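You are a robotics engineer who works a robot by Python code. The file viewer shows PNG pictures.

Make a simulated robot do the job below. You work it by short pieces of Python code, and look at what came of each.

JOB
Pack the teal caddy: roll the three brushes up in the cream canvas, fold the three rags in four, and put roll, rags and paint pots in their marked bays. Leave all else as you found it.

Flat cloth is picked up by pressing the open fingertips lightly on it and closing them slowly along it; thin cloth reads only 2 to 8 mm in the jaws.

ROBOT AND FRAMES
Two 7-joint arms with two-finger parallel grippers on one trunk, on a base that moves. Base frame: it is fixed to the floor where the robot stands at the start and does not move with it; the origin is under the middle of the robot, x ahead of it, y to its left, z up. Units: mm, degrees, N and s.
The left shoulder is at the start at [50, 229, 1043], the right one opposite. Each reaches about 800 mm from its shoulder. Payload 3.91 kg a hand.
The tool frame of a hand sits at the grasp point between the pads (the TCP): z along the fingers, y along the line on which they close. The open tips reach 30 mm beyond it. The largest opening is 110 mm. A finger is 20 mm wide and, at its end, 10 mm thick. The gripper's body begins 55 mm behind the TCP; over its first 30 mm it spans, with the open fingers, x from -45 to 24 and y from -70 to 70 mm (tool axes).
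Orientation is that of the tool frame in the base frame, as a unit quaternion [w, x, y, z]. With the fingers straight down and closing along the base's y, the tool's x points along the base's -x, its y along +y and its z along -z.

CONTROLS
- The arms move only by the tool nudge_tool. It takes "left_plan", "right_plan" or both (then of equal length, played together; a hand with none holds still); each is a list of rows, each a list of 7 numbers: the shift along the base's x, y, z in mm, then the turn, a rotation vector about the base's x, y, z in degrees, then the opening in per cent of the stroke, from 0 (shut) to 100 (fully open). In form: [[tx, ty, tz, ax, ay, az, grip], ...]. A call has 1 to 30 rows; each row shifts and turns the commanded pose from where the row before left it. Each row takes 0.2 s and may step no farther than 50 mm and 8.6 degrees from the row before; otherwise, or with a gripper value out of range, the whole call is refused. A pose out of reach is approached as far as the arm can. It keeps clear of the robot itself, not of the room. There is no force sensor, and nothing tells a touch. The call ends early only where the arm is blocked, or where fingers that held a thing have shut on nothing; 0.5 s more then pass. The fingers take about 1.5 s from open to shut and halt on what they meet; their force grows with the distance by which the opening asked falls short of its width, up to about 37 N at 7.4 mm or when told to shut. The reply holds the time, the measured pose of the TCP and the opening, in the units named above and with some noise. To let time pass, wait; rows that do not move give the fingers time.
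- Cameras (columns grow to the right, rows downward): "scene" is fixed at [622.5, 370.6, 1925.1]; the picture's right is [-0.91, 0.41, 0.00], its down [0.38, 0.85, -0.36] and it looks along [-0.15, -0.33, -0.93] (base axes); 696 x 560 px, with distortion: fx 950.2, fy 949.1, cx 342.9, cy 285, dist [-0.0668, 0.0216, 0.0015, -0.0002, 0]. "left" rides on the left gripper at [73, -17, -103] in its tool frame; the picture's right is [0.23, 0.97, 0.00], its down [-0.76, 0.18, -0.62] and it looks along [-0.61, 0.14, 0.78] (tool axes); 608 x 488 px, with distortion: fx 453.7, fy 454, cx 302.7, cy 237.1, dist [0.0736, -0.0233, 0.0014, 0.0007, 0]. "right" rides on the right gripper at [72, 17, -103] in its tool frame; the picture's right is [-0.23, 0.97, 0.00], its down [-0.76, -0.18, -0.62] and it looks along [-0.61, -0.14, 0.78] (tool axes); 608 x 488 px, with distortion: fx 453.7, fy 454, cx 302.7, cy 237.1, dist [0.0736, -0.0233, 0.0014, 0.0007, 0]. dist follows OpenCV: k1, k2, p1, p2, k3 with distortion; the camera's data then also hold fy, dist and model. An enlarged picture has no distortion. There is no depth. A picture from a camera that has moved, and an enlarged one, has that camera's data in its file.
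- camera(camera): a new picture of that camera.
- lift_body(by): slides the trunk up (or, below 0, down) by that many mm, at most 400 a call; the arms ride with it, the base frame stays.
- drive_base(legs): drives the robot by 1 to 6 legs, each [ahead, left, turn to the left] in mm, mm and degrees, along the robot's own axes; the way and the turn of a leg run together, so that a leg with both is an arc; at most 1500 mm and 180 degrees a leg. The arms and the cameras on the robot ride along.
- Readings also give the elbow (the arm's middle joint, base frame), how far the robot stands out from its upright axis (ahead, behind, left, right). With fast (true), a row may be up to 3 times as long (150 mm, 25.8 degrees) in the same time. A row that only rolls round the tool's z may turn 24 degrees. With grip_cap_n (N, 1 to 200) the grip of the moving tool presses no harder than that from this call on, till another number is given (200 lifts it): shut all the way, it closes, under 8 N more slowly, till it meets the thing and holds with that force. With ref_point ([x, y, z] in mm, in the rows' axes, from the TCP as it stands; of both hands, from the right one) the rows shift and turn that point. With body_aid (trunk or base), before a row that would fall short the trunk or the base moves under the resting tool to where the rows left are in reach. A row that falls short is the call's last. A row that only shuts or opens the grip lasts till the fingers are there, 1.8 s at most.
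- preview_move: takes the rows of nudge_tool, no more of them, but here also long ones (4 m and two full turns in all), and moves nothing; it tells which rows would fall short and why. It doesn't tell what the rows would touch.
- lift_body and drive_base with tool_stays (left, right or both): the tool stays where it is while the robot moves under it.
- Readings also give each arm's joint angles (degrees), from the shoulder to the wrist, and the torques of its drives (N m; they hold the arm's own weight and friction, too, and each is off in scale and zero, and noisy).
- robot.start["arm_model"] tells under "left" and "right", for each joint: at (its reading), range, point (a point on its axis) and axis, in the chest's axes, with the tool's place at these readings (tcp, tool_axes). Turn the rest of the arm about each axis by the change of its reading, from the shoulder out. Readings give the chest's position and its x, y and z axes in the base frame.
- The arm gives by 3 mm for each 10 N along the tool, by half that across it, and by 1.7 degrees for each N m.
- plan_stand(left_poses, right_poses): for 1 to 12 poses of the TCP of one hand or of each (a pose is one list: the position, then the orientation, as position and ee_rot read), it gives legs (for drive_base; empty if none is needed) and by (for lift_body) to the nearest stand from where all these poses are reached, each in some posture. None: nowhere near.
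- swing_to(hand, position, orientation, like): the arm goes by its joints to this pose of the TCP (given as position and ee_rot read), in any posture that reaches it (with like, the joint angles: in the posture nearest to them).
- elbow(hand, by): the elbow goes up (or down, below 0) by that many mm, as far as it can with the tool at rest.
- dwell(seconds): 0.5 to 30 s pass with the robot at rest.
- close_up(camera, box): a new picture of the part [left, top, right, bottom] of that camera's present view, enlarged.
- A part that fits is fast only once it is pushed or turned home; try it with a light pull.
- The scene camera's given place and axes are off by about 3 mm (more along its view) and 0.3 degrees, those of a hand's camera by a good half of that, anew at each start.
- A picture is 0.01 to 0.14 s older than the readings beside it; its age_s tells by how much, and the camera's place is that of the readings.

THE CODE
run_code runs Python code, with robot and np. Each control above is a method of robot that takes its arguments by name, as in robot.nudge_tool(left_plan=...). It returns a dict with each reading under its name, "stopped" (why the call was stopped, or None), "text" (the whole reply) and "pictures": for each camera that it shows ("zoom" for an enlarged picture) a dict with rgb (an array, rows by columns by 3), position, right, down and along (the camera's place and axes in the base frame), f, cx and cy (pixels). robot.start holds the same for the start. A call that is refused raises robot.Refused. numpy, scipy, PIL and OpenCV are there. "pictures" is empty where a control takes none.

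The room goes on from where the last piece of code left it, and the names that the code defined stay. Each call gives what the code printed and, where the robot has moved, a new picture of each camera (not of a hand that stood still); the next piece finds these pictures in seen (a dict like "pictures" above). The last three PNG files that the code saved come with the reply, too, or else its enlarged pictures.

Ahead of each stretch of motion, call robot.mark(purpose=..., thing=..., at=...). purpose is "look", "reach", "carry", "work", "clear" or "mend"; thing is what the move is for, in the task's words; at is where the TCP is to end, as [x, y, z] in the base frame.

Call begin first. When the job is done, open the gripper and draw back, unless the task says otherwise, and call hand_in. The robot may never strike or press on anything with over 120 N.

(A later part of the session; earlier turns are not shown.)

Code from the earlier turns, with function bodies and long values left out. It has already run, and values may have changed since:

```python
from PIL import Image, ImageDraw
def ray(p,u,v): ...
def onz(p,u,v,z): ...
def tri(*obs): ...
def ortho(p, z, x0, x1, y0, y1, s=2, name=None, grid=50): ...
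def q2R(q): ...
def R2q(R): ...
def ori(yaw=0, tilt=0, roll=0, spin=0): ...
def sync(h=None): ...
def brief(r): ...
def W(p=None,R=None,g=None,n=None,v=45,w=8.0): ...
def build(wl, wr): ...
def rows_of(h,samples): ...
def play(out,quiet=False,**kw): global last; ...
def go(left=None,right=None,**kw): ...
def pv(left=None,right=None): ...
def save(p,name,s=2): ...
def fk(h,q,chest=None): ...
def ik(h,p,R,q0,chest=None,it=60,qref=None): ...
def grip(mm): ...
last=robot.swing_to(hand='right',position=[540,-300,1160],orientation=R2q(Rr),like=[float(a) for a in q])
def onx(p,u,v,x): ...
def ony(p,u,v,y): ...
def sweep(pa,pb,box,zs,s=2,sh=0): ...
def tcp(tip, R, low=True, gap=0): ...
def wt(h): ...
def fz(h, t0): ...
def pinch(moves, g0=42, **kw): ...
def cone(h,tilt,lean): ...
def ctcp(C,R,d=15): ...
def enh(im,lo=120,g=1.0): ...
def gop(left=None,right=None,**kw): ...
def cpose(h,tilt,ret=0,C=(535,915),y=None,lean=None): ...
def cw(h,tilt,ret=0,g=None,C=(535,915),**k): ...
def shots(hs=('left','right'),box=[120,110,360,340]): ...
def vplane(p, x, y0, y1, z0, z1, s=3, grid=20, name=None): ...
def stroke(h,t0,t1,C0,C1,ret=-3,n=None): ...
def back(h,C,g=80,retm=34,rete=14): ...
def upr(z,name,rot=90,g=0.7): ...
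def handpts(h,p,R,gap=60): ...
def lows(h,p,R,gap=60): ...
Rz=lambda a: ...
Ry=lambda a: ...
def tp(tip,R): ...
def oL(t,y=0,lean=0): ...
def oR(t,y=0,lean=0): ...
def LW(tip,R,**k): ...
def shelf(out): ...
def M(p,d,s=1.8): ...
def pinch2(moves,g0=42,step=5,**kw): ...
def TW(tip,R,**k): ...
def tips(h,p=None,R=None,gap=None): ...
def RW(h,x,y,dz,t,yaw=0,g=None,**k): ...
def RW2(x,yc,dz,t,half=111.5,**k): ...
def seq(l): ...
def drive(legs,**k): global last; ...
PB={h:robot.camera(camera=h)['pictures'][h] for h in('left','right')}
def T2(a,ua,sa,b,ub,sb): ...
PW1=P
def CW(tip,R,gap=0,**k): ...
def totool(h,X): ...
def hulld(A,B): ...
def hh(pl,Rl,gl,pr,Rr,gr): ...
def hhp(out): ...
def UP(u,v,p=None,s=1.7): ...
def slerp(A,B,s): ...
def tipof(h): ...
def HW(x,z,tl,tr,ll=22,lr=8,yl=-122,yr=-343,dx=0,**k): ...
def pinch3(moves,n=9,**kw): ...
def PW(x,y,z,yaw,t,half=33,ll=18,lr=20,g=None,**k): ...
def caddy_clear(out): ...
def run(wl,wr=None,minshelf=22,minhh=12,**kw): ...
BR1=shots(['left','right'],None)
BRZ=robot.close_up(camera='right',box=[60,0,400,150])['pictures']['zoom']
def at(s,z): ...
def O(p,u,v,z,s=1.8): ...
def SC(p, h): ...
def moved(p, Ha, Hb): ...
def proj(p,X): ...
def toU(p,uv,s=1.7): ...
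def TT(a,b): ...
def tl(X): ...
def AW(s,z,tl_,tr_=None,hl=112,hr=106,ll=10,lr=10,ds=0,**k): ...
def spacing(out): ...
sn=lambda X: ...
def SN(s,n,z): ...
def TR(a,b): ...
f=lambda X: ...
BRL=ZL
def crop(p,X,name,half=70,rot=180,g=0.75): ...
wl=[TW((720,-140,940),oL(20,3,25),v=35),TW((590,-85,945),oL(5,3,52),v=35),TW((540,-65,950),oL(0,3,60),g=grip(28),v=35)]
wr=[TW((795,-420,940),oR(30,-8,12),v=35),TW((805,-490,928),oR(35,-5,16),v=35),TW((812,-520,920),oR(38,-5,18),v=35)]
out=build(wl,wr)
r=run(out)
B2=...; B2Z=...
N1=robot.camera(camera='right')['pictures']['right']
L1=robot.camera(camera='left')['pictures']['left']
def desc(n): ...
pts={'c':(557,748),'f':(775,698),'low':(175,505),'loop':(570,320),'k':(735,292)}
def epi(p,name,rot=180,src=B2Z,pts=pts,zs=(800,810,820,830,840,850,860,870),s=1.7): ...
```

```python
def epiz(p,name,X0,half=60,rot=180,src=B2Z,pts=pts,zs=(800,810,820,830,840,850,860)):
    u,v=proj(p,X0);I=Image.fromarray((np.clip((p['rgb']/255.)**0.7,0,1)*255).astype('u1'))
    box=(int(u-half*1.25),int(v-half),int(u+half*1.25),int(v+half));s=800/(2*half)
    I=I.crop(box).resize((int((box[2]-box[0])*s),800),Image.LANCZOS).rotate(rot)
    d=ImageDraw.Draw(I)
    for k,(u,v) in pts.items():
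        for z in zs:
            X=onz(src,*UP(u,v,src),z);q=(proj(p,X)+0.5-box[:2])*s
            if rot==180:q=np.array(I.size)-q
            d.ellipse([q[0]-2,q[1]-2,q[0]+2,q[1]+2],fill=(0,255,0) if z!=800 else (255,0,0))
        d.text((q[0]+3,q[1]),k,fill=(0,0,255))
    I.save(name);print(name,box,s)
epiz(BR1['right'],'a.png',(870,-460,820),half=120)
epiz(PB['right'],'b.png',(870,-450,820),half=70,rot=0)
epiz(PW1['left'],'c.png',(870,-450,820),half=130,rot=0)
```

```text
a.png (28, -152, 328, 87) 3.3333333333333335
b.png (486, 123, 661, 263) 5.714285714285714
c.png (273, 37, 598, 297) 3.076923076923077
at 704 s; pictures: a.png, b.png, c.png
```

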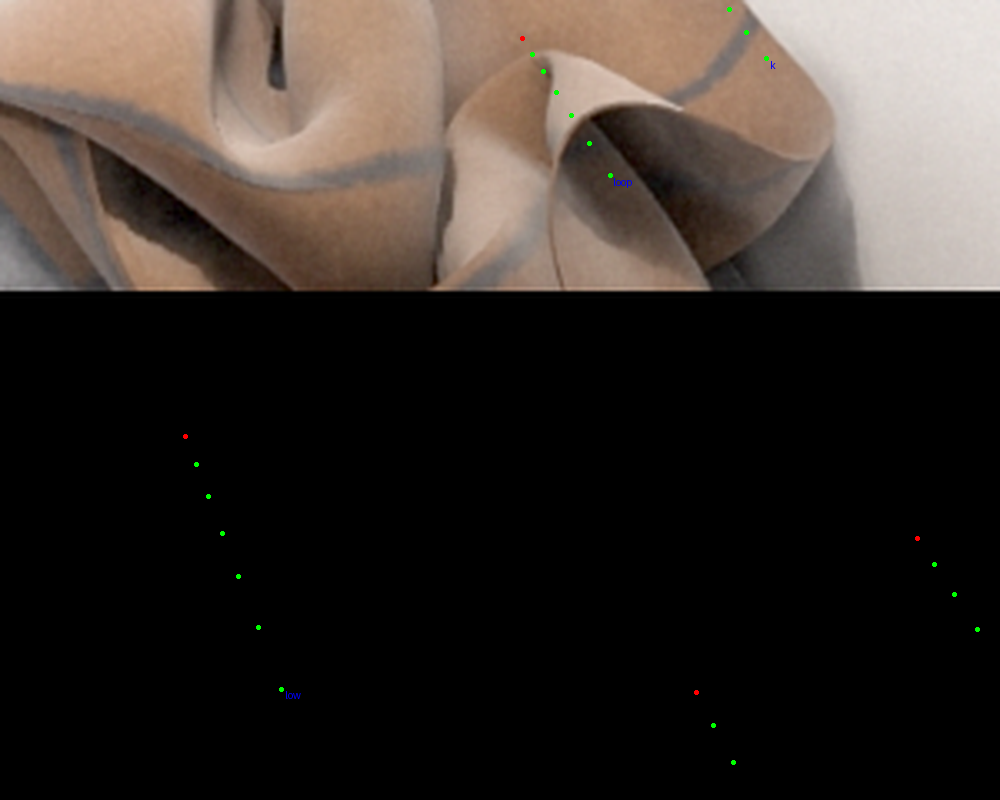

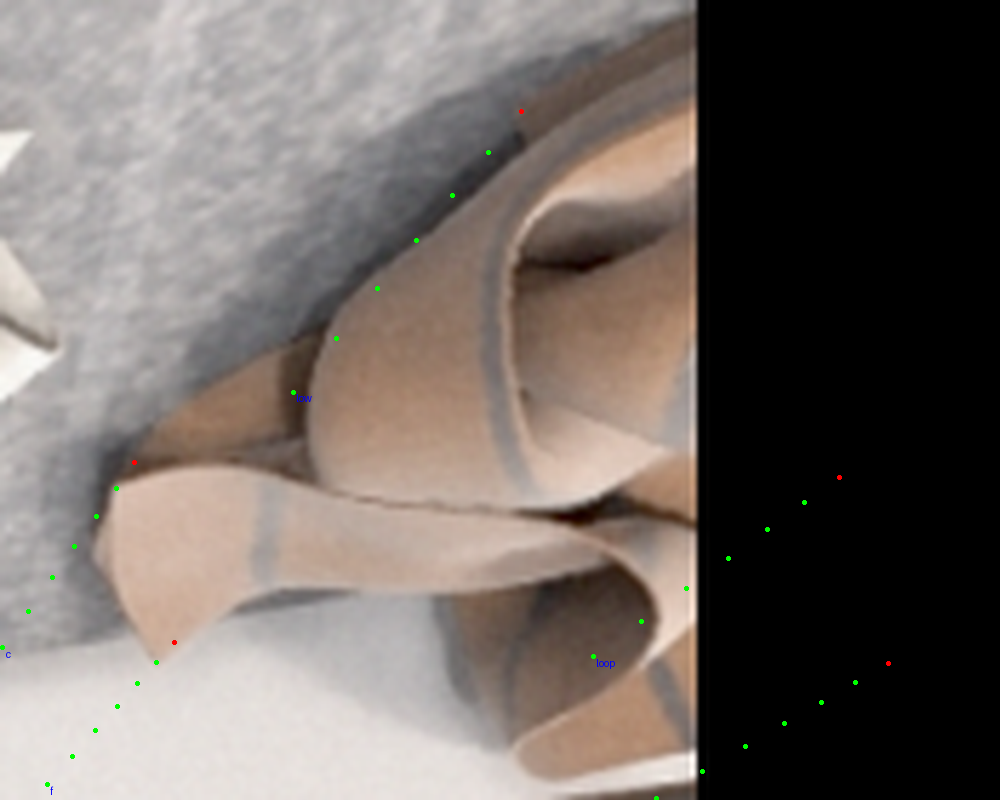

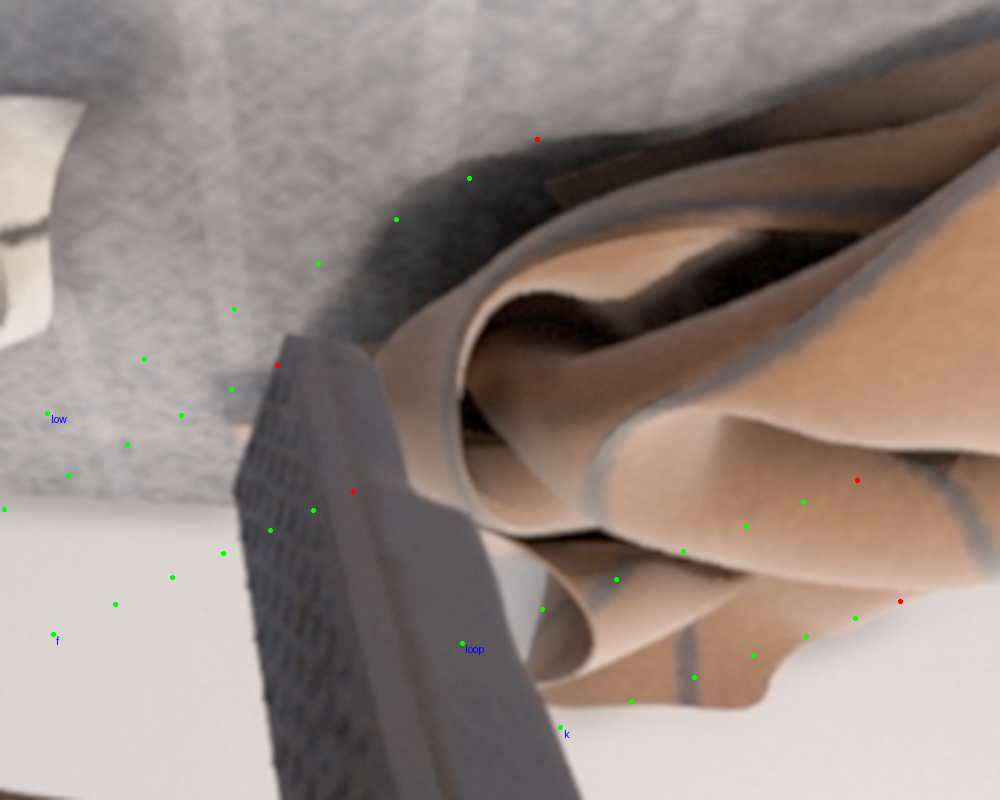

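```python
def PBpx(u,v): return (486+u/5.714-0.5,123+v/5.714-0.5)
for n,a,b in [('c',(557,748),(115,488)),('f',(775,698),(160,664)),('stripeL',(528,612),(268,478)),('stripeR',(695,628),(262,588)),('lowerply stripe',(395,597),(292,340)),('low',(175,505),(520,112))]:
    print(n,tri((B2Z,*UP(*a,B2Z)),(PB['right'],*PBpx(*b))))
# edge points by epipolar crossing
pts2={'e1':(545,725),'e2':(535,695),'e3':(529,660),'e4':(527,630),'e5':(526,560),'e6':(520,480),'e7':(522,400),'l1':(500,710),'l2':(450,660)}
epiz(PB['right'],'b.png',(890,-475,820),half=35,rot=0,pts=pts2,zs=(800,805,810,815,820,825,830,835,840))
epiz(PW1['left'],'a.png',(830,-360,820),half=110,rot=0,src=BRZ,pts={'cc':(218,410),'n':(108,575)})
epiz(BR1['left'],'c.png',(830,-360,820),half=110,rot=180,src=BRZ,pts={'cc':(218,410),'n':(108,575)})
print([onz(BRZ,*UP(218,410,BRZ),z).round() for z in (800,810,820,830,840)])
```

```text
c (array([ 887.8, -495.6,  809.9]), [0.2, 0.2])
f (array([ 942.5, -481.3,  810. ]), [0.2, 0.2])
stripeL (array([ 883.7, -476.5,  816.1]), [0.8, 0.8])
stripeR (array([ 934.4, -464.5,  804.3]), [0.6, 0.6])
lowerply stripe (array([ 861.4, -474.1,  809.9]), [2.4, 2.4])
low (array([ 831.2, -451.1,  800.1]), [0.1, 0.1])
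b.png (491, 179, 578, 249) 11.428571428571429
a.png (578, 13, 853, 233) 3.6363636363636362
c.png (197, 7, 472, 227) 3.6363636363636362
[array([ 827., -340.,  800.]), array([ 822., -351.,  810.]), array([ 816., -362.,  820.]), array([ 810., -373.,  830.]), array([ 804., -384.,  840.])]
at 704 s; pictures: b.png, a.png, c.png
```

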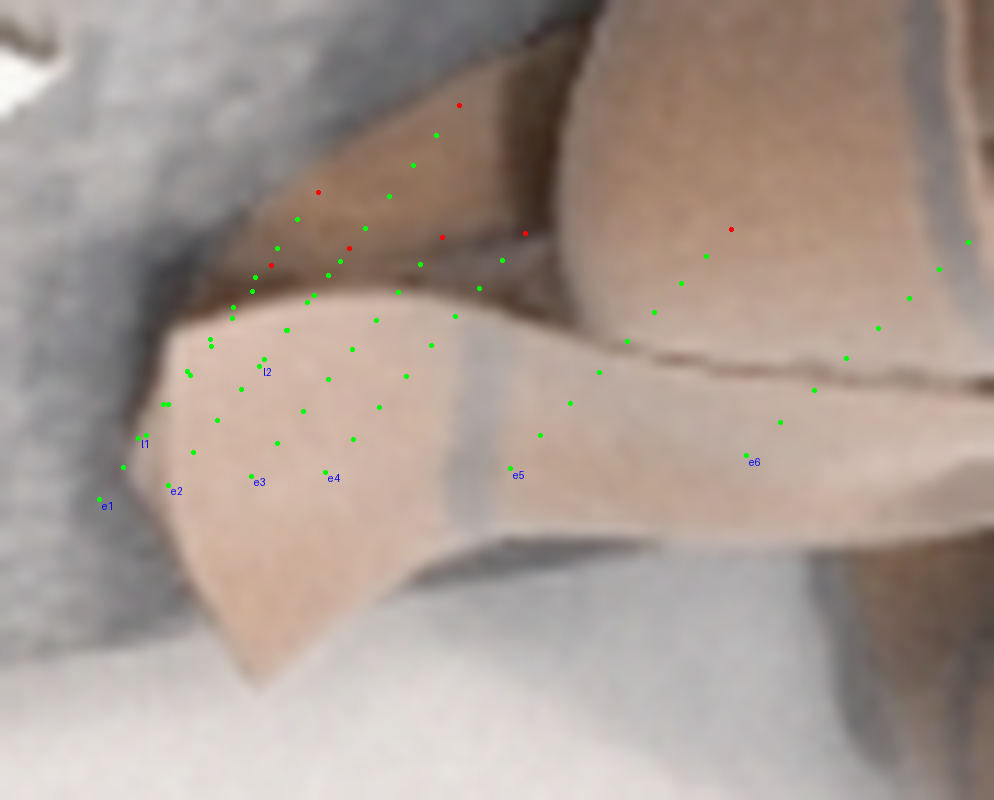

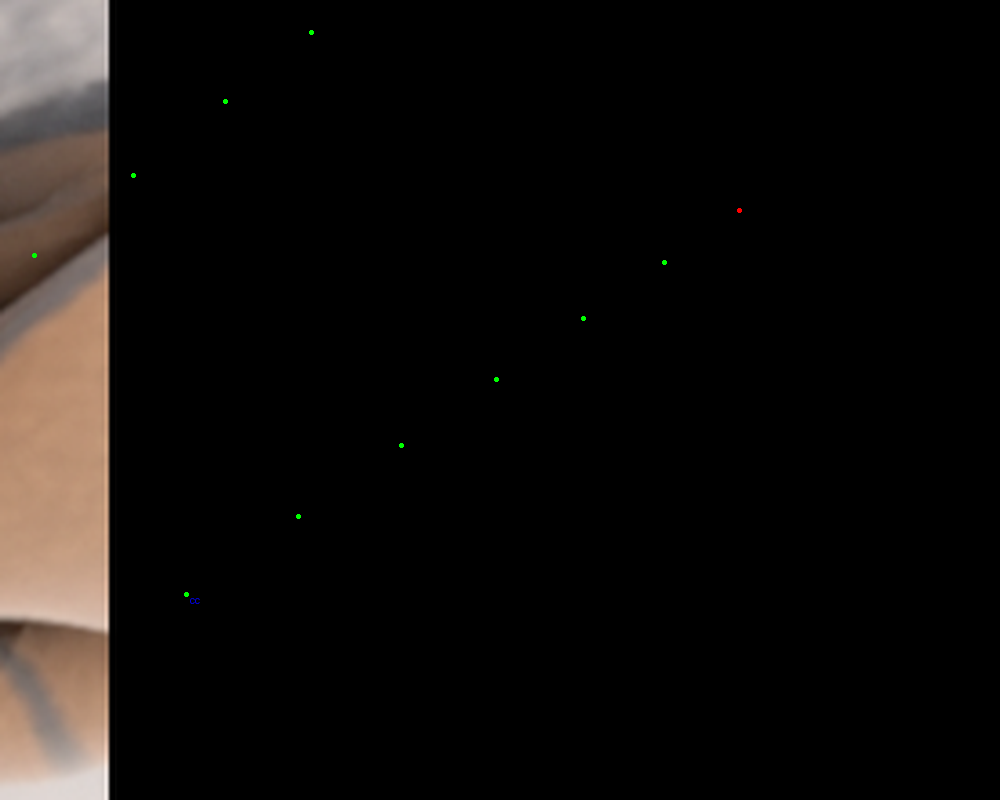

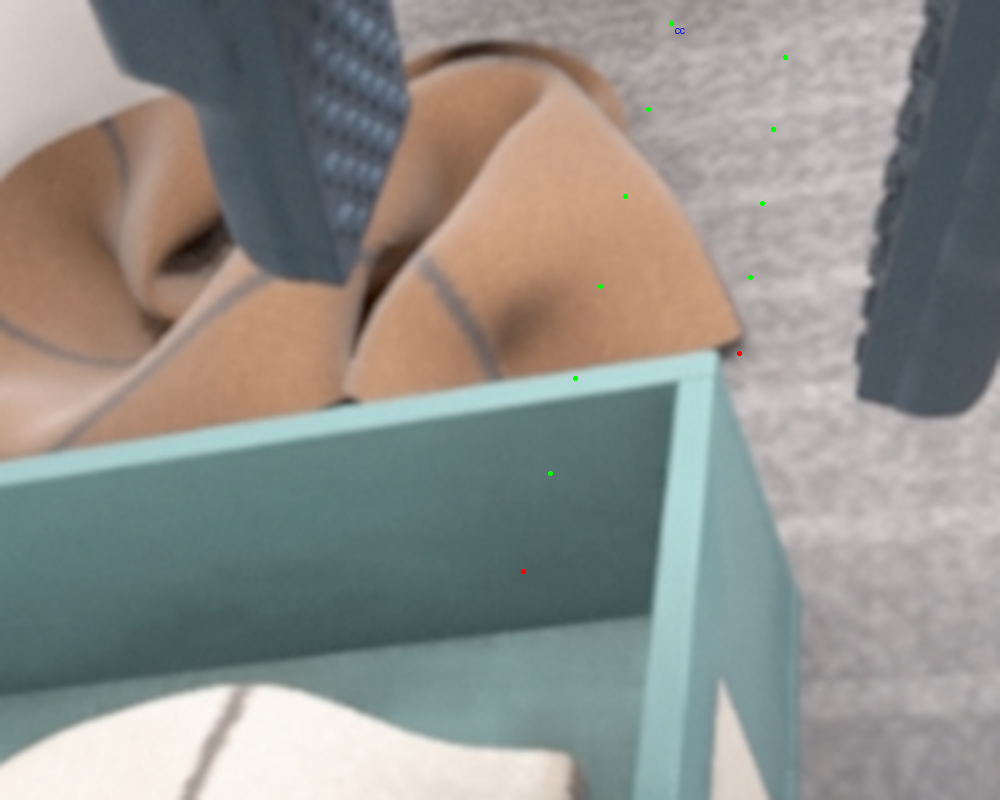

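```python
E={'e1':((545,725),808.5),'e2':((535,695),808.5),'e3':((529,660),810),'e4':((527,630),812.7),'st':((527,612),814.5),'e5':((526,560),821),'e6':((520,480),830)}
Cb=np.array([887.8,-495.6,809.9])
for k,(uv,z) in E.items():
    X=onz(B2Z,*UP(*uv,B2Z),z);print(k,X.round(1),np.linalg.norm(X-Cb).round(1))
pts3={'k1':(350,583),'k2':(400,592),'k3':(450,586),'k4':(490,580),'k5':(520,600),'l1':(500,710),'l2':(450,660),'l3':(400,603)}
epiz(PB['right'],'b.png',(875,-470,815),half=35,rot=0,pts=pts3,zs=(800,805,810,815,820,825,830))
for k,uv in pts3.items(): print(k,[onz(B2Z,*UP(*uv,B2Z),z).round()[:2] for z in (800,805,810,815,820,825)])
u,v=proj(B2,(885,-478,812));print(u,v)
Z3=robot.close_up(camera='right',box=[int(u-65),int(max(v-52,0)),int(u+65),int(max(v-52,0)+104)])['pictures']['zoom'];upr(Z3,'a.png',180,0.55)
```

```text
e1 [ 888.1 -490.6  808.5] 5.2
e2 [ 887.8 -485.3  808.5] 10.4
e3 [ 887.3 -479.9  810. ] 15.7
e4 [ 886.2 -476.3  812.7] 19.6
st [ 885.7 -474.2  814.5] 22.0
e5 [ 882.8 -469.2  821. ] 29.0
e6 [ 878.4 -460.8  830. ] 41.3
b.png (499, 162, 587, 232) 11.428571428571429
k1 [array([ 862., -461.]), array([ 859., -465.]), array([ 855., -470.]), array([ 852., -474.]), array([ 848., -478.]), array([ 844., -482.])]
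k2 [array([ 872., -462.]), array([ 868., -466.]), array([ 864., -470.]), array([ 861., -474.]), array([ 857., -478.]), array([ 853., -483.])]
k3 [array([ 883., -459.]), array([ 879., -463.]), array([ 875., -467.]), array([ 871., -472.]), array([ 867., -476.]), array([ 862., -480.])]
k4 [array([ 892., -456.]), array([ 888., -461.]), array([ 884., -465.]), array([ 879., -469.]), array([ 875., -474.]), array([ 871., -478.])]
k5 [array([ 898., -460.]), array([ 894., -464.]), array([ 889., -468.]), array([ 884., -472.]), array([ 880., -477.]), array([ 875., -481.])]
l1 [array([ 887., -482.]), array([ 883., -486.]), array([ 879., -490.]), array([ 874., -493.]), array([ 870., -497.]), array([ 866., -501.])]
l2 [array([ 879., -474.]), array([ 875., -478.]), array([ 871., -482.]), array([ 867., -486.]), array([ 863., -490.]), array([ 859., -493.])]
l3 [array([ 872., -464.]), array([ 868., -468.]), array([ 864., -472.]), array([ 860., -476.]), array([ 856., -480.]), array([ 852., -485.])]
322.8727693351297 47.9985015603005
at 704 s; pictures: b.png, a.png
```

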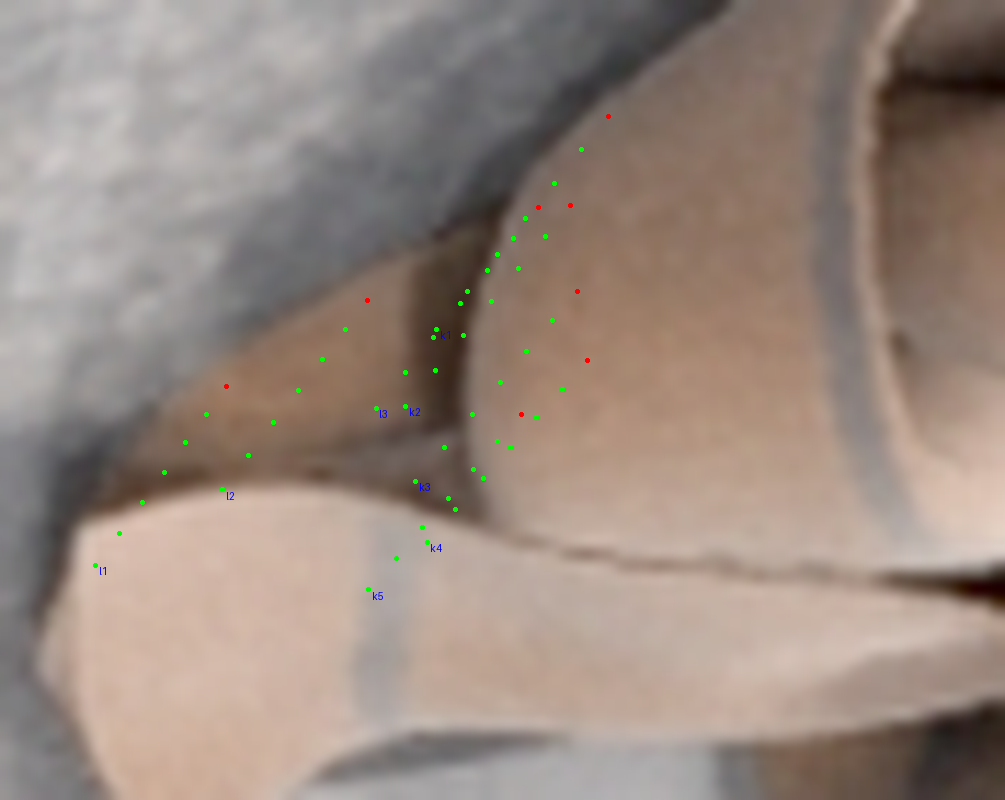

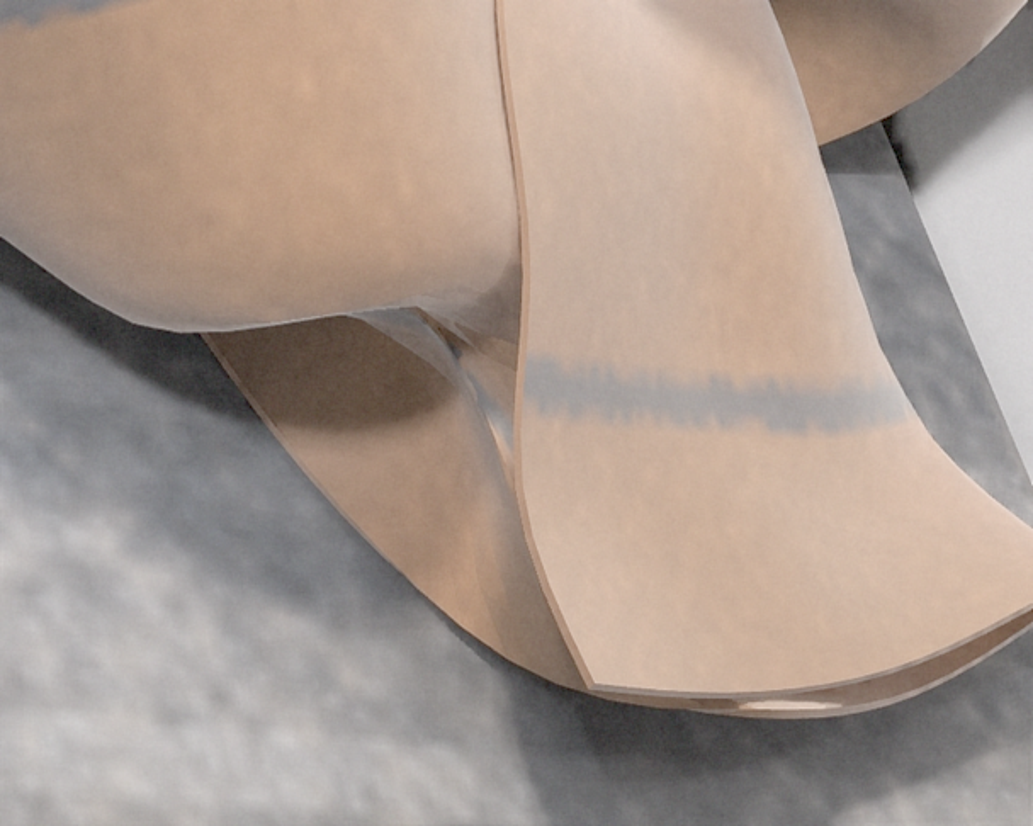

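```python
brief(last)
pts4={'a':(518,430),'b':(527,385),'c':(545,350),'d':(570,333),'e':(600,329),'f':(650,341),'g':(700,373),'h':(745,401),'i':(780,400)}
zs=(820,825,830,835,840,845,850,855)
def epiz(p,name,X0,half=60,rot=180,src=B2Z,pts=pts,zs=(800,810,820,830,840,850,860)):
    u,v=proj(p,X0);I=Image.fromarray((np.clip((p['rgb']/255.)**0.7,0,1)*255).astype('u1'))
    box=(int(u-half*1.25),int(v-half),int(u+half*1.25),int(v+half));s=800/(2*half)
    I=I.crop(box).resize((int((box[2]-box[0])*s),800),Image.LANCZOS).rotate(rot)
    d=ImageDraw.Draw(I)
    for k,(u,v) in pts.items():
        for z in zs:
            X=onz(src,*UP(u,v,src),z);q=(proj(p,X)+0.5-box[:2])*s
            if rot==180:q=np.array(I.size)-q
            d.ellipse([q[0]-2,q[1]-2,q[0]+2,q[1]+2],fill=(255,0,0) if z%20==0 else (0,255,0))
        d.text((q[0]+3,q[1]),k,fill=(0,0,255))
    I.save(name);print(name,box,s)
epiz(PB['right'],'b.png',(910,-440,838),half=35,rot=0,pts=pts4,zs=zs)
epiz(BRZ,'a.png',(910,-430,838),half=110,rot=180,pts=pts4,zs=zs)
u,v=proj(B2,(905,-435,835));print(u,v)
Z4=robot.close_up(camera='right',box=[int(u-75),int(max(v-60,0)),int(u+75),int(max(v-60,0)+120)])['pictures']['zoom'];upr(Z4,'c.png',180,0.55)
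```

```text
t 704.0 stopped None
 left [539.4, -39.1, 965.9] (cmd [538.6, -39.1, 965.0], ang err 0.3) gap 28.2 J [83, 75, -79, 111, 142, -60, -64] elbow [275.9, 282.8, 1034.0]
 right [792.7, -529.0, 942.2] (cmd [793.7, -527.7, 942.5], ang err 0.3) gap 44.2 J [97, 49, -93, 74, 92, -52, -65] elbow [398.9, -688.9, 1066.9]
 base [128.3, -237.9, 0.1] chest [129.5, -240.8, 1041.6]
b.png (539, 202, 626, 272) 11.428571428571429
a.png (-9, 0, 265, 220) 3.6363636363636362
295.5711374990291 126.22466682804426
at 704 s; pictures: b.png, a.png, c.png
```

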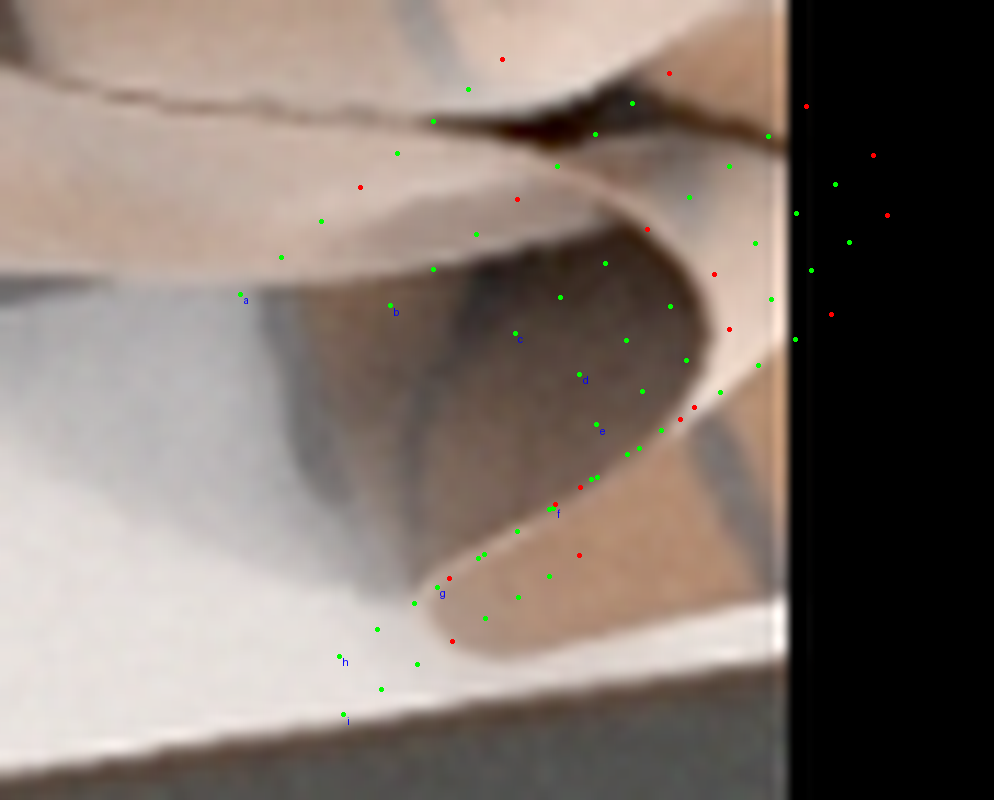

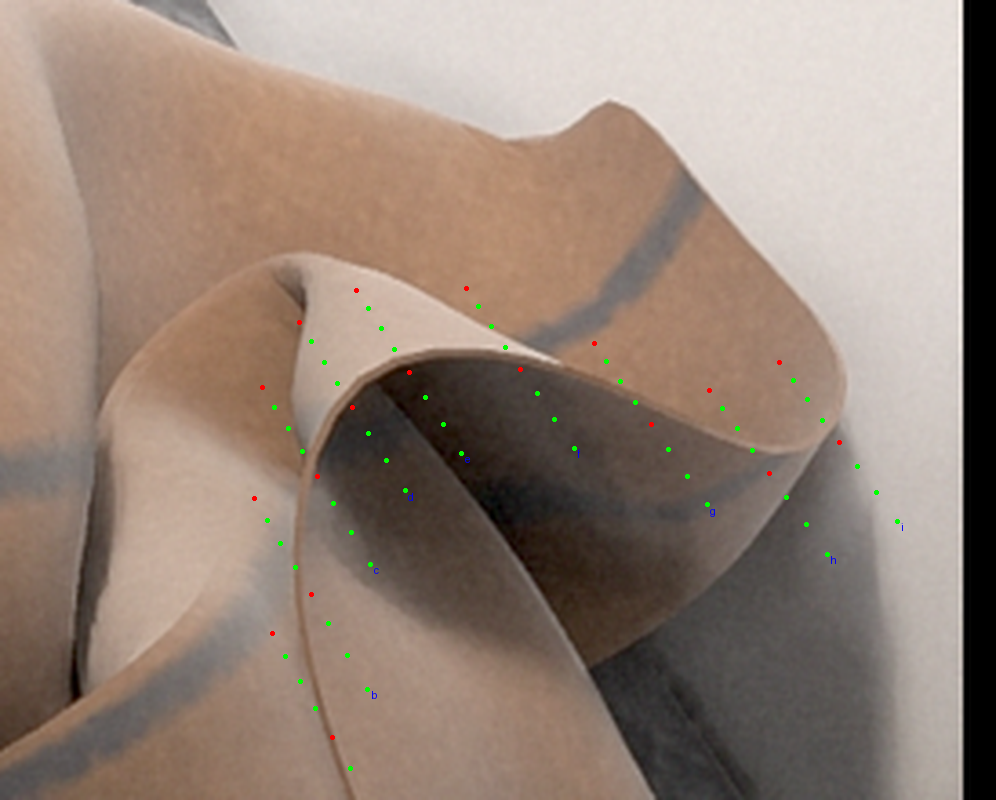

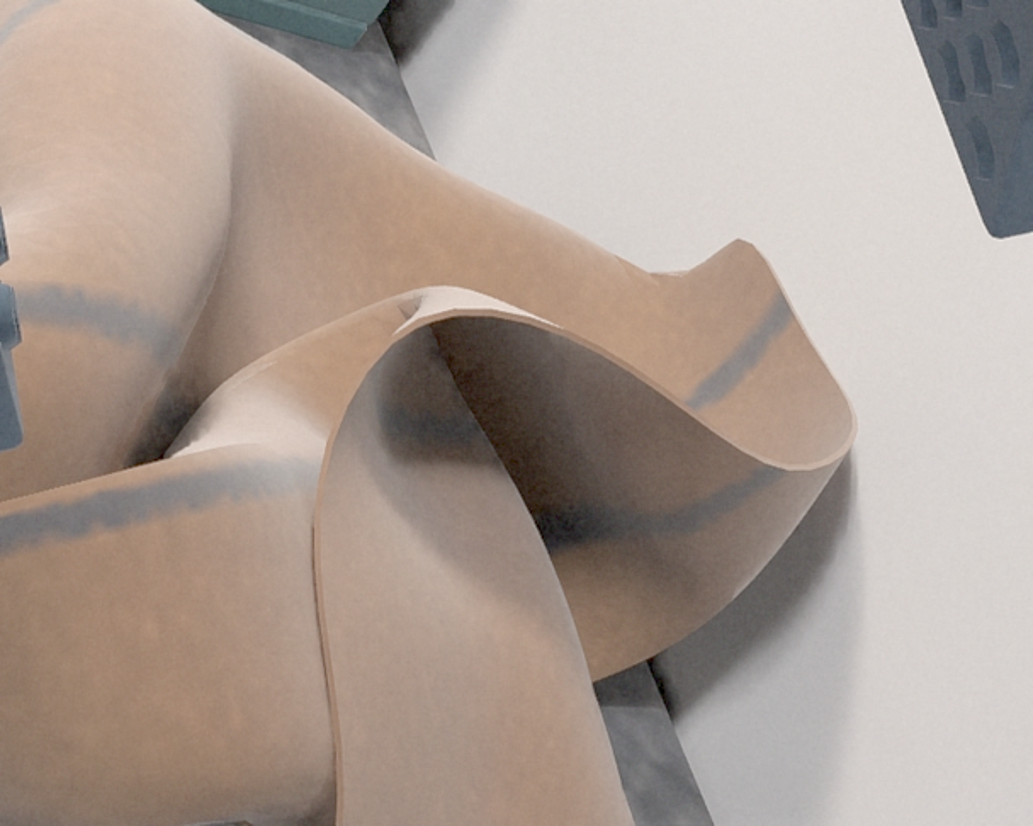

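```python
for k,z in zip('abcdefghi',(832,834.5,838.5,840,840,838,836,836,838)): print(k,onz(B2Z,*UP(*pts4[k],B2Z),z).round(1))
print('foot',onz(B2Z,*UP(660,510,B2Z),802).round(1),onz(B2Z,*UP(715,480,B2Z),802).round(1))
pts5={'m1':(672,570),'m2':(652,490),'m3':(630,430),'m4':(600,375),'s1':(650,437),'s2':(700,430)}
zs=(800,805,810,815,820,825,830)
epiz(PB['right'],'b.png',(920,-440,820),half=35,rot=0,pts=pts5,zs=zs)
epiz(BRZ,'a.png',(920,-430,825),half=110,rot=180,pts=pts5,zs=zs)
for k,uv in pts5.items(): print(k,[onz(B2Z,*UP(*uv,B2Z),z).round()[:2].tolist() for z in zs])
```

```text
a [ 879.5 -451.4  832. ]
b [ 882.5 -442.6  834.5]
c [ 885.6 -437.1  838.5]
d [ 891.8 -432.5  840. ]
e [ 900.  -429.2  840. ]
f [ 914.9 -426.2  838. ]
g [ 927.9 -429.4  836. ]
h [ 937.5 -434.3  836. ]
i [ 945.8 -433.8  838. ]
foot [ 940.5 -433.4  802. ] [ 961.2 -421.5  802. ]
b.png (527, 191, 614, 261) 11.428571428571429
a.png (-13, -27, 261, 192) 3.6363636363636362
m1 [[940.0, -447.0], [934.0, -451.0], [928.0, -456.0], [923.0, -461.0], [917.0, -465.0], [912.0, -470.0], [906.0, -474.0]]
m2 [[943.0, -426.0], [937.0, -431.0], [931.0, -436.0], [926.0, -442.0], [920.0, -447.0], [914.0, -452.0], [909.0, -457.0]]
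m3 [[943.0, -410.0], [937.0, -415.0], [932.0, -421.0], [926.0, -426.0], [920.0, -432.0], [915.0, -438.0], [909.0, -443.0]]
m4 [[940.0, -394.0], [935.0, -400.0], [929.0, -406.0], [923.0, -412.0], [918.0, -418.0], [912.0, -424.0], [907.0, -430.0]]
s1 [[949.0, -411.0], [943.0, -416.0], [937.0, -422.0], [931.0, -427.0], [925.0, -433.0], [919.0, -438.0], [914.0, -444.0]]
s2 [[966.0, -405.0], [960.0, -410.0], [953.0, -416.0], [947.0, -422.0], [941.0, -427.0], [934.0, -433.0], [928.0, -439.0]]
at 704 s; pictures: b.png, a.png
```

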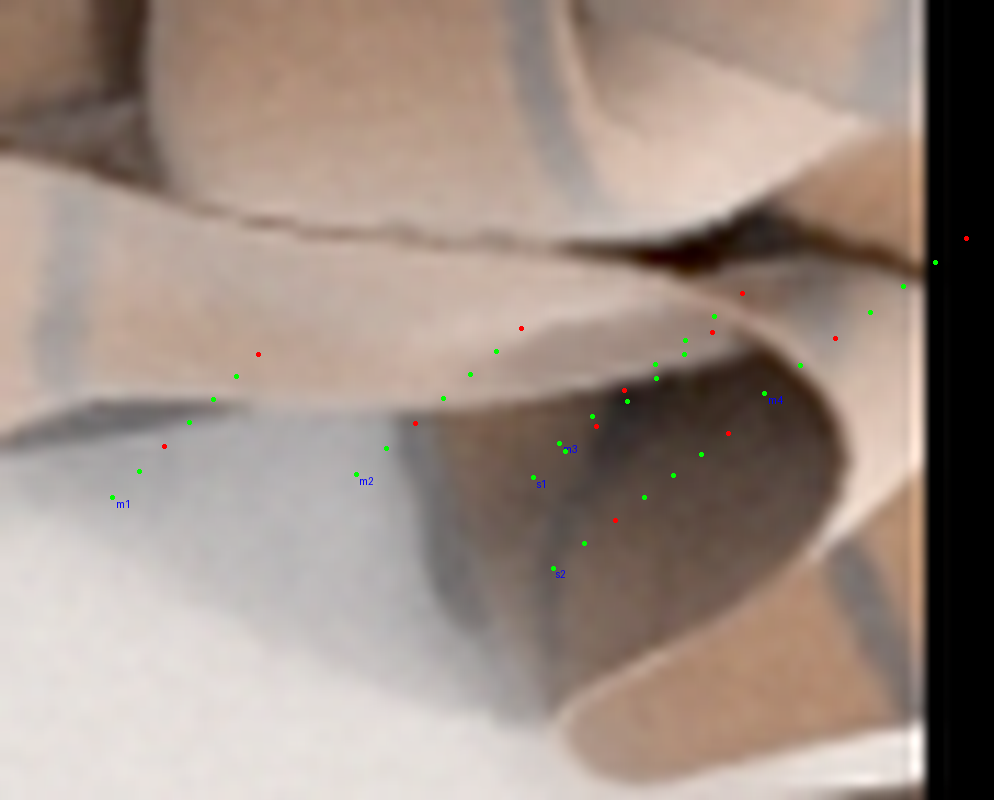

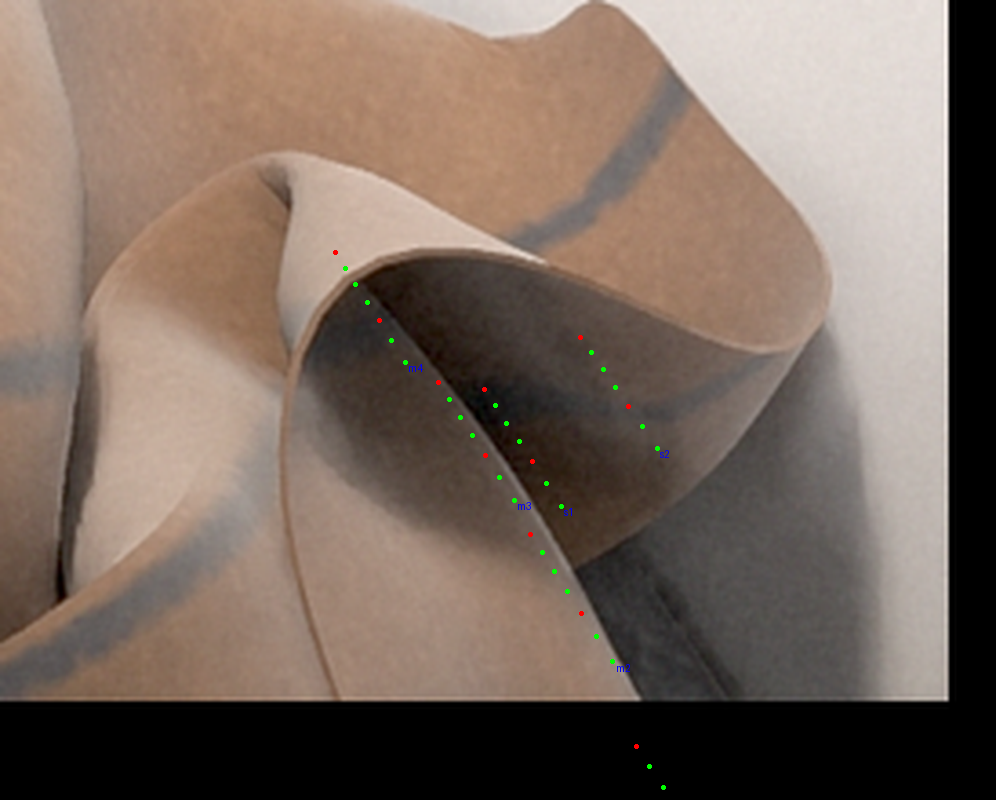

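```python
print(onz(B2Z,*UP(650,759,B2Z),804).round(1),onz(B2Z,*UP(630,750,B2Z),809).round(1))
Rp=ori(12,45,7)
wr=[CW((880,-488,862),ori(12,45,7,15),gap=38,g=grip(38)),CW((906,-481,822),Rp,gap=38,v=30),CW((913,-479,801),Rp,gap=38,v=12)]
out=build(None,wr)
for p,R_,g in out['right'][::2]:
    q=handpts('right',p,R_,g*1.1);print(p.round(),{k:round(v[:,2].min()) for k,v in q.items()},round(max(v[:,0].max() for v in q.values())))
caddy_clear(out);pv(out)
```

```text
[ 912.8 -491.8  804. ] [ 904. -494.  809.]
[ 801. -524.  937.] {'body': 929, 'cam': 957, 'fing': 894, 'wrist': 1016} 843
[ 816. -517.  926.] {'body': 920, 'cam': 934, 'fing': 885, 'wrist': 1001} 858
[ 830. -510.  914.] {'body': 914, 'cam': 915, 'fing': 876, 'wrist': 988} 872
[ 845. -502.  903.] {'body': 910, 'cam': 900, 'fing': 869, 'wrist': 976} 885
[ 860. -495.  892.] {'body': 909, 'cam': 890, 'fing': 862, 'wrist': 962} 897
[ 886. -488.  853.] {'body': 867, 'cam': 854, 'fing': 822, 'wrist': 924} 919
[ 893. -486.  832.] {'body': 846, 'cam': 833, 'fing': 801, 'wrist': 903} 926
right caddy clearance (104, 'body', 2, 12)
13 rows; every row is in reach
at 704 s; pictures: scene
```

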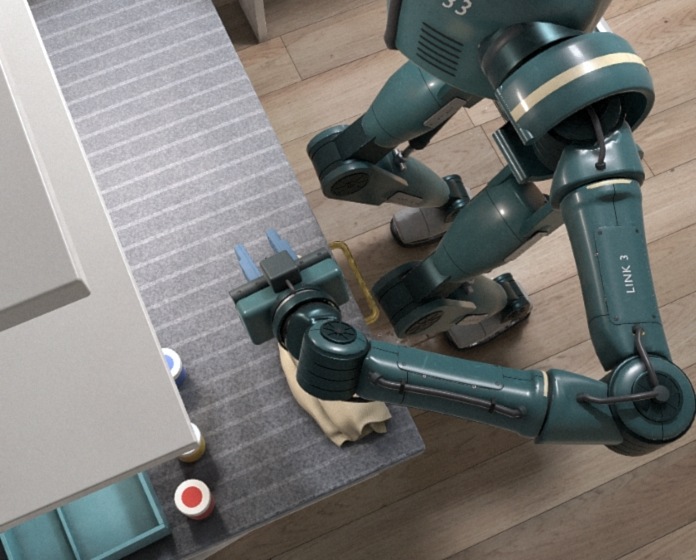

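```python
robot.mark(purpose='reach',thing='brown rag',at=out['right'][-1][0].round().tolist())
run(out)
K1=robot.camera(camera='right')['pictures']['right'];upr(K1,'a.png',180,0.6)
```

```text
13 rows; every row is in reach
t 707.1 stopped None
 left [539.3, -39.1, 965.9] (cmd [538.6, -39.1, 965.0], ang err 0.3) gap 28.2 J [83, 75, -79, 111, 142, -60, -64] elbow [275.9, 282.8, 1034.0]
 right [891.4, -487.0, 832.2] (cmd [892.8, -485.9, 832.4], ang err 0.3) gap 38.4 J [82, 24, -88, 36, 94, -39, -1] elbow [469.1, -576.0, 1001.0]
 base [128.3, -237.9, 0.1] chest [129.5, -240.7, 1042.0]
at 707 s; pictures: scene, right, a.png
```

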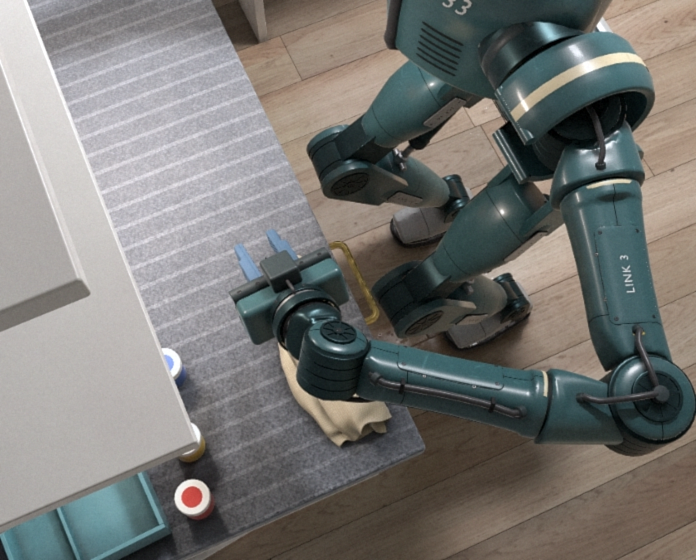

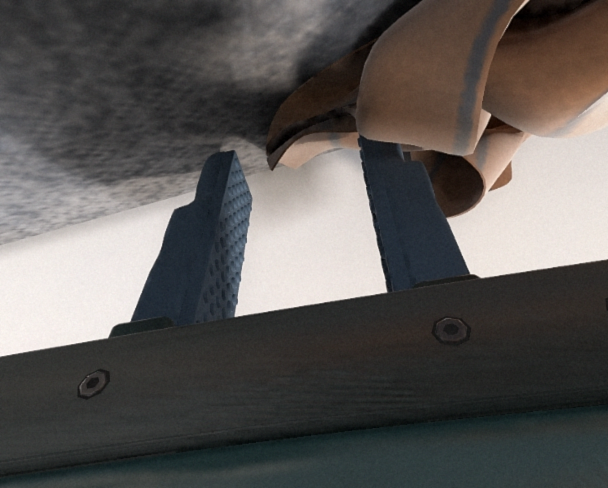

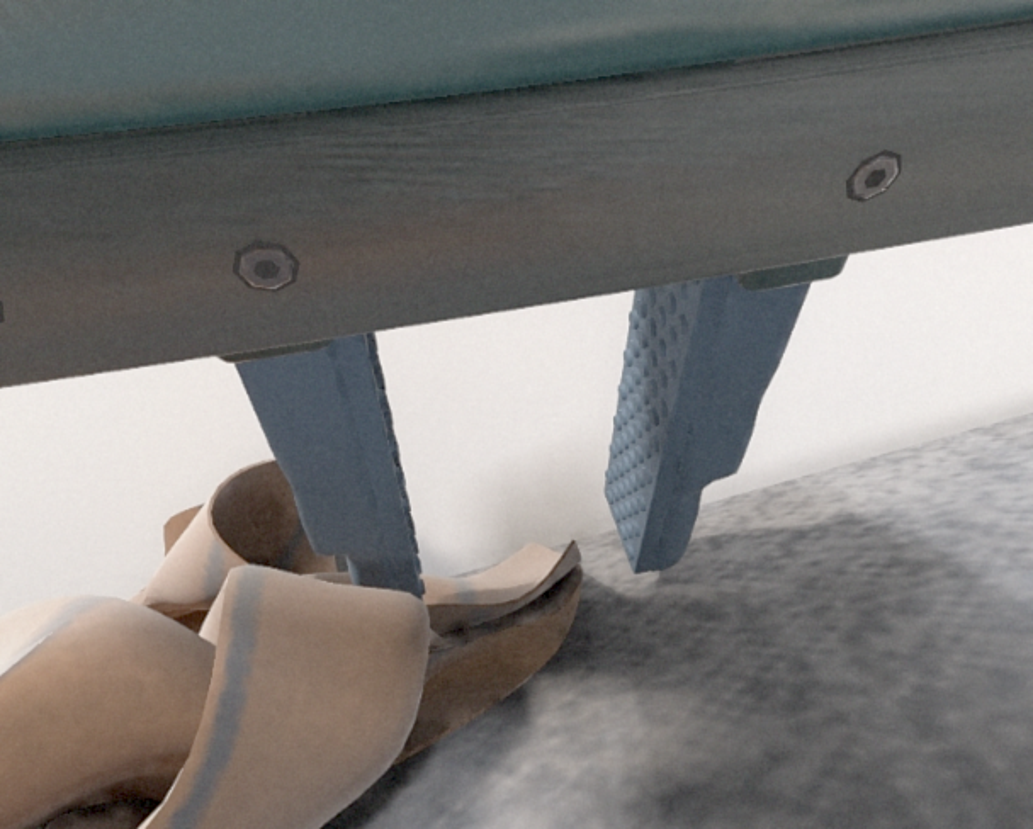

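```python
robot.mark(purpose='reach',thing='brown rag',at=[893,-483,833])
pinch3({'right':(0,3,0.5)},n=4)
K2p=robot.camera(camera='right')['pictures']['right'];upr(K2p,'a.png',180,0.6)
```

```text
t 709.7 stopped None
 left [539.4, -39.1, 965.8] (cmd [538.6, -39.1, 965.0], ang err 0.3) gap 28.2 J [83, 75, -79, 111, 142, -60, -64] elbow [275.9, 282.8, 1034.0]
 right [891.9, -484.2, 833.2] (cmd [892.8, -482.9, 832.9], ang err 0.3) gap 2.0 J [82, 24, -88, 36, 94, -39, 0] elbow [469.1, -573.9, 1002.1]
 base [128.3, -237.9, 0.1] chest [129.5, -240.7, 1042.0]
at 710 s; pictures: scene, right, a.png
```

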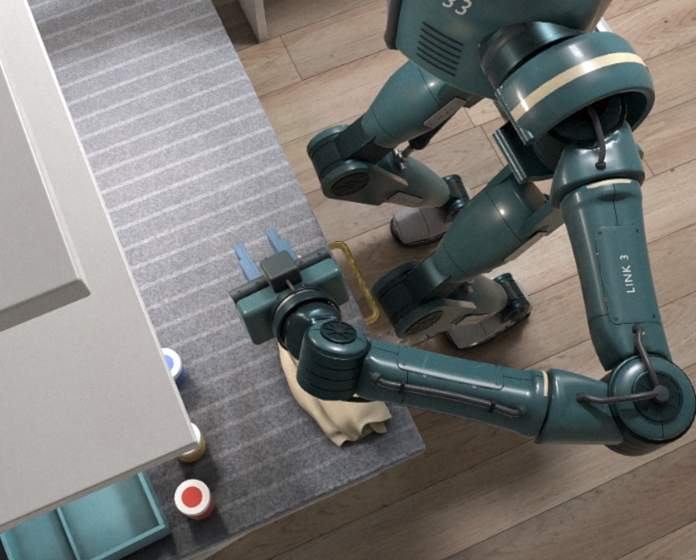

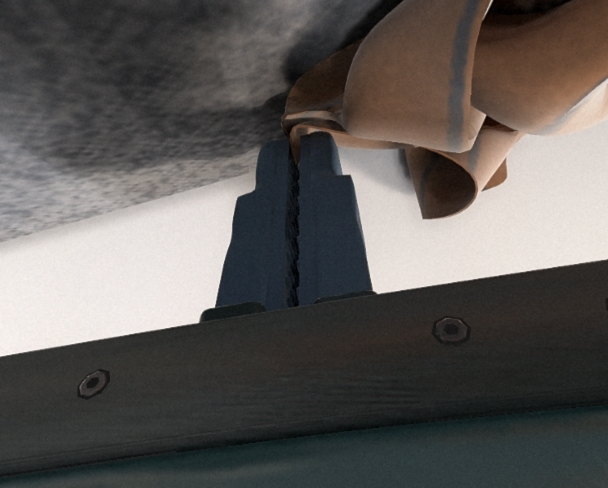

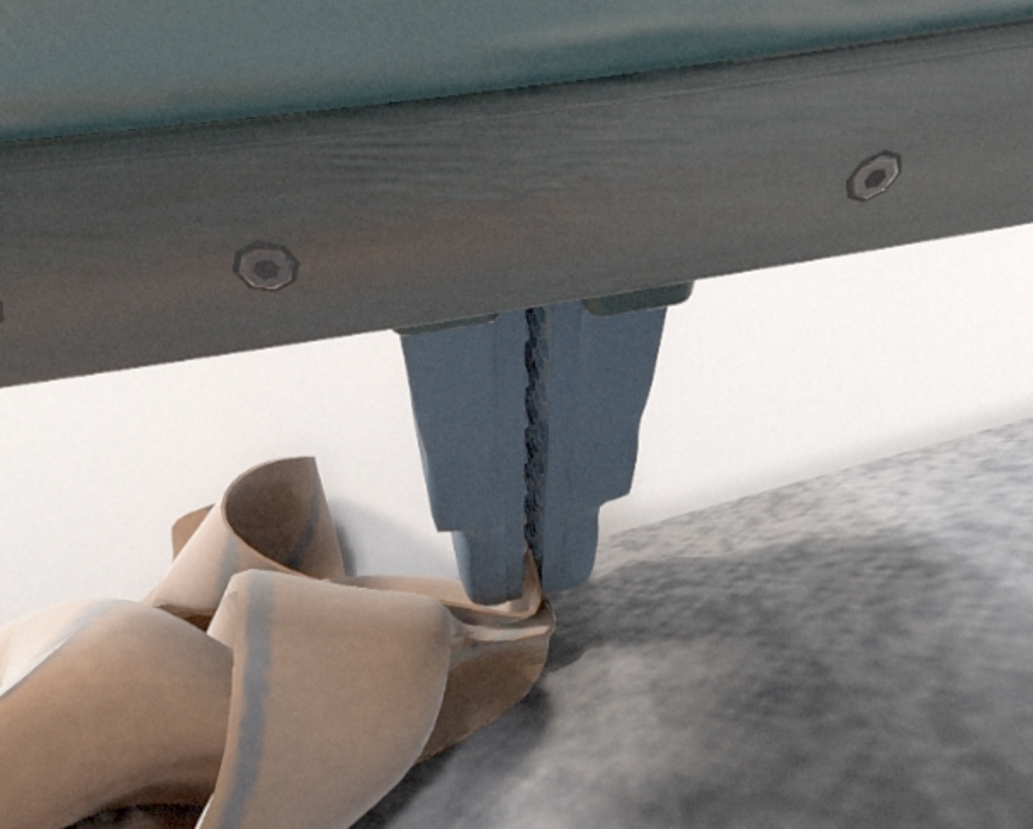

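```python
Z5=robot.close_up(camera='right',box=[245,105,345,185])['pictures']['zoom'];upr(Z5,'a.png',180,0.45)
```

```text
at 710 s; pictures: a.png
```

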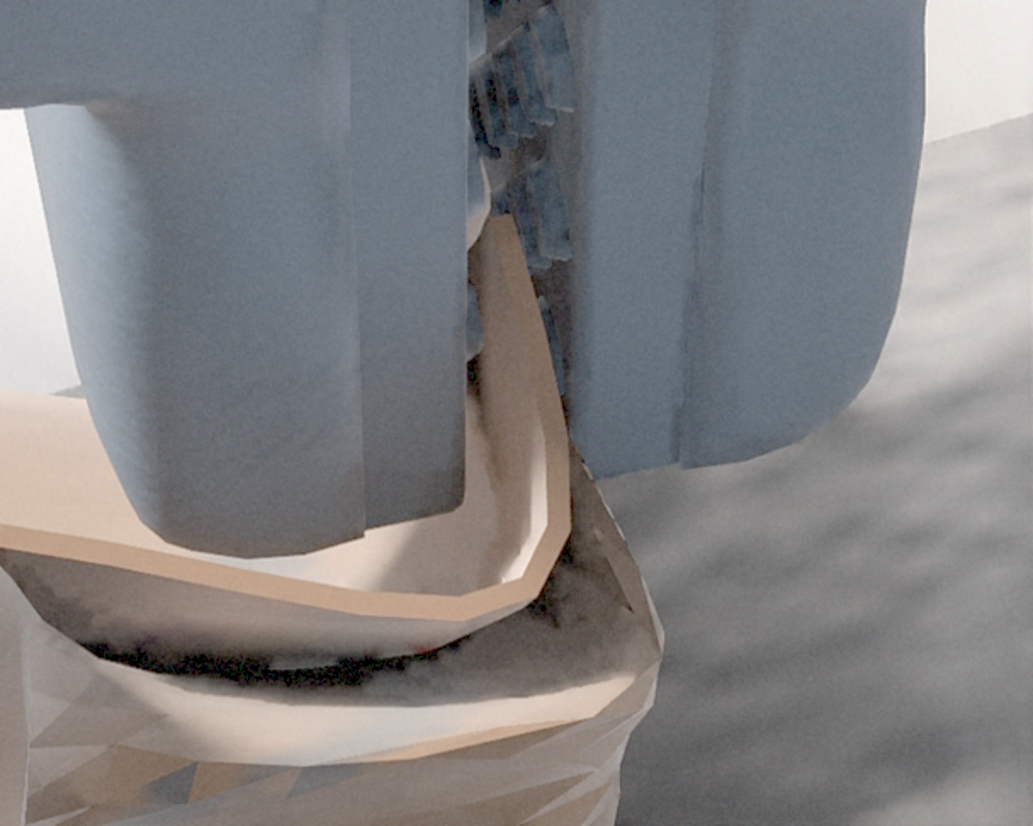

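```python
wr=[TW((900,-484,850),Rp,v=16),TW((855,-482,935),ori(14,45,5,12),v=32),TW((765,-455,1025),ori(22,45,0,42),v=38),TW((660,-370,1098),ori(35,45,0,72),v=40),TW((595,-285,1124),oR(45,42,0),v=36),TW((578,-258,1128),oR(45,45,0),v=18)]
out=build(None,wr);shelf(out)
robot.mark(purpose='carry',thing='brown rag',at=out['right'][-1][0].round().tolist())
r=run(out)
robot.dwell(seconds=0.8)
S1=shots()
```

```text
right shelf clearance 17
NOT RUN: shelf right 17 [ 763. -468. 1028.]
at 710 s; pictures: scene, a.png, b.png, c.png
```

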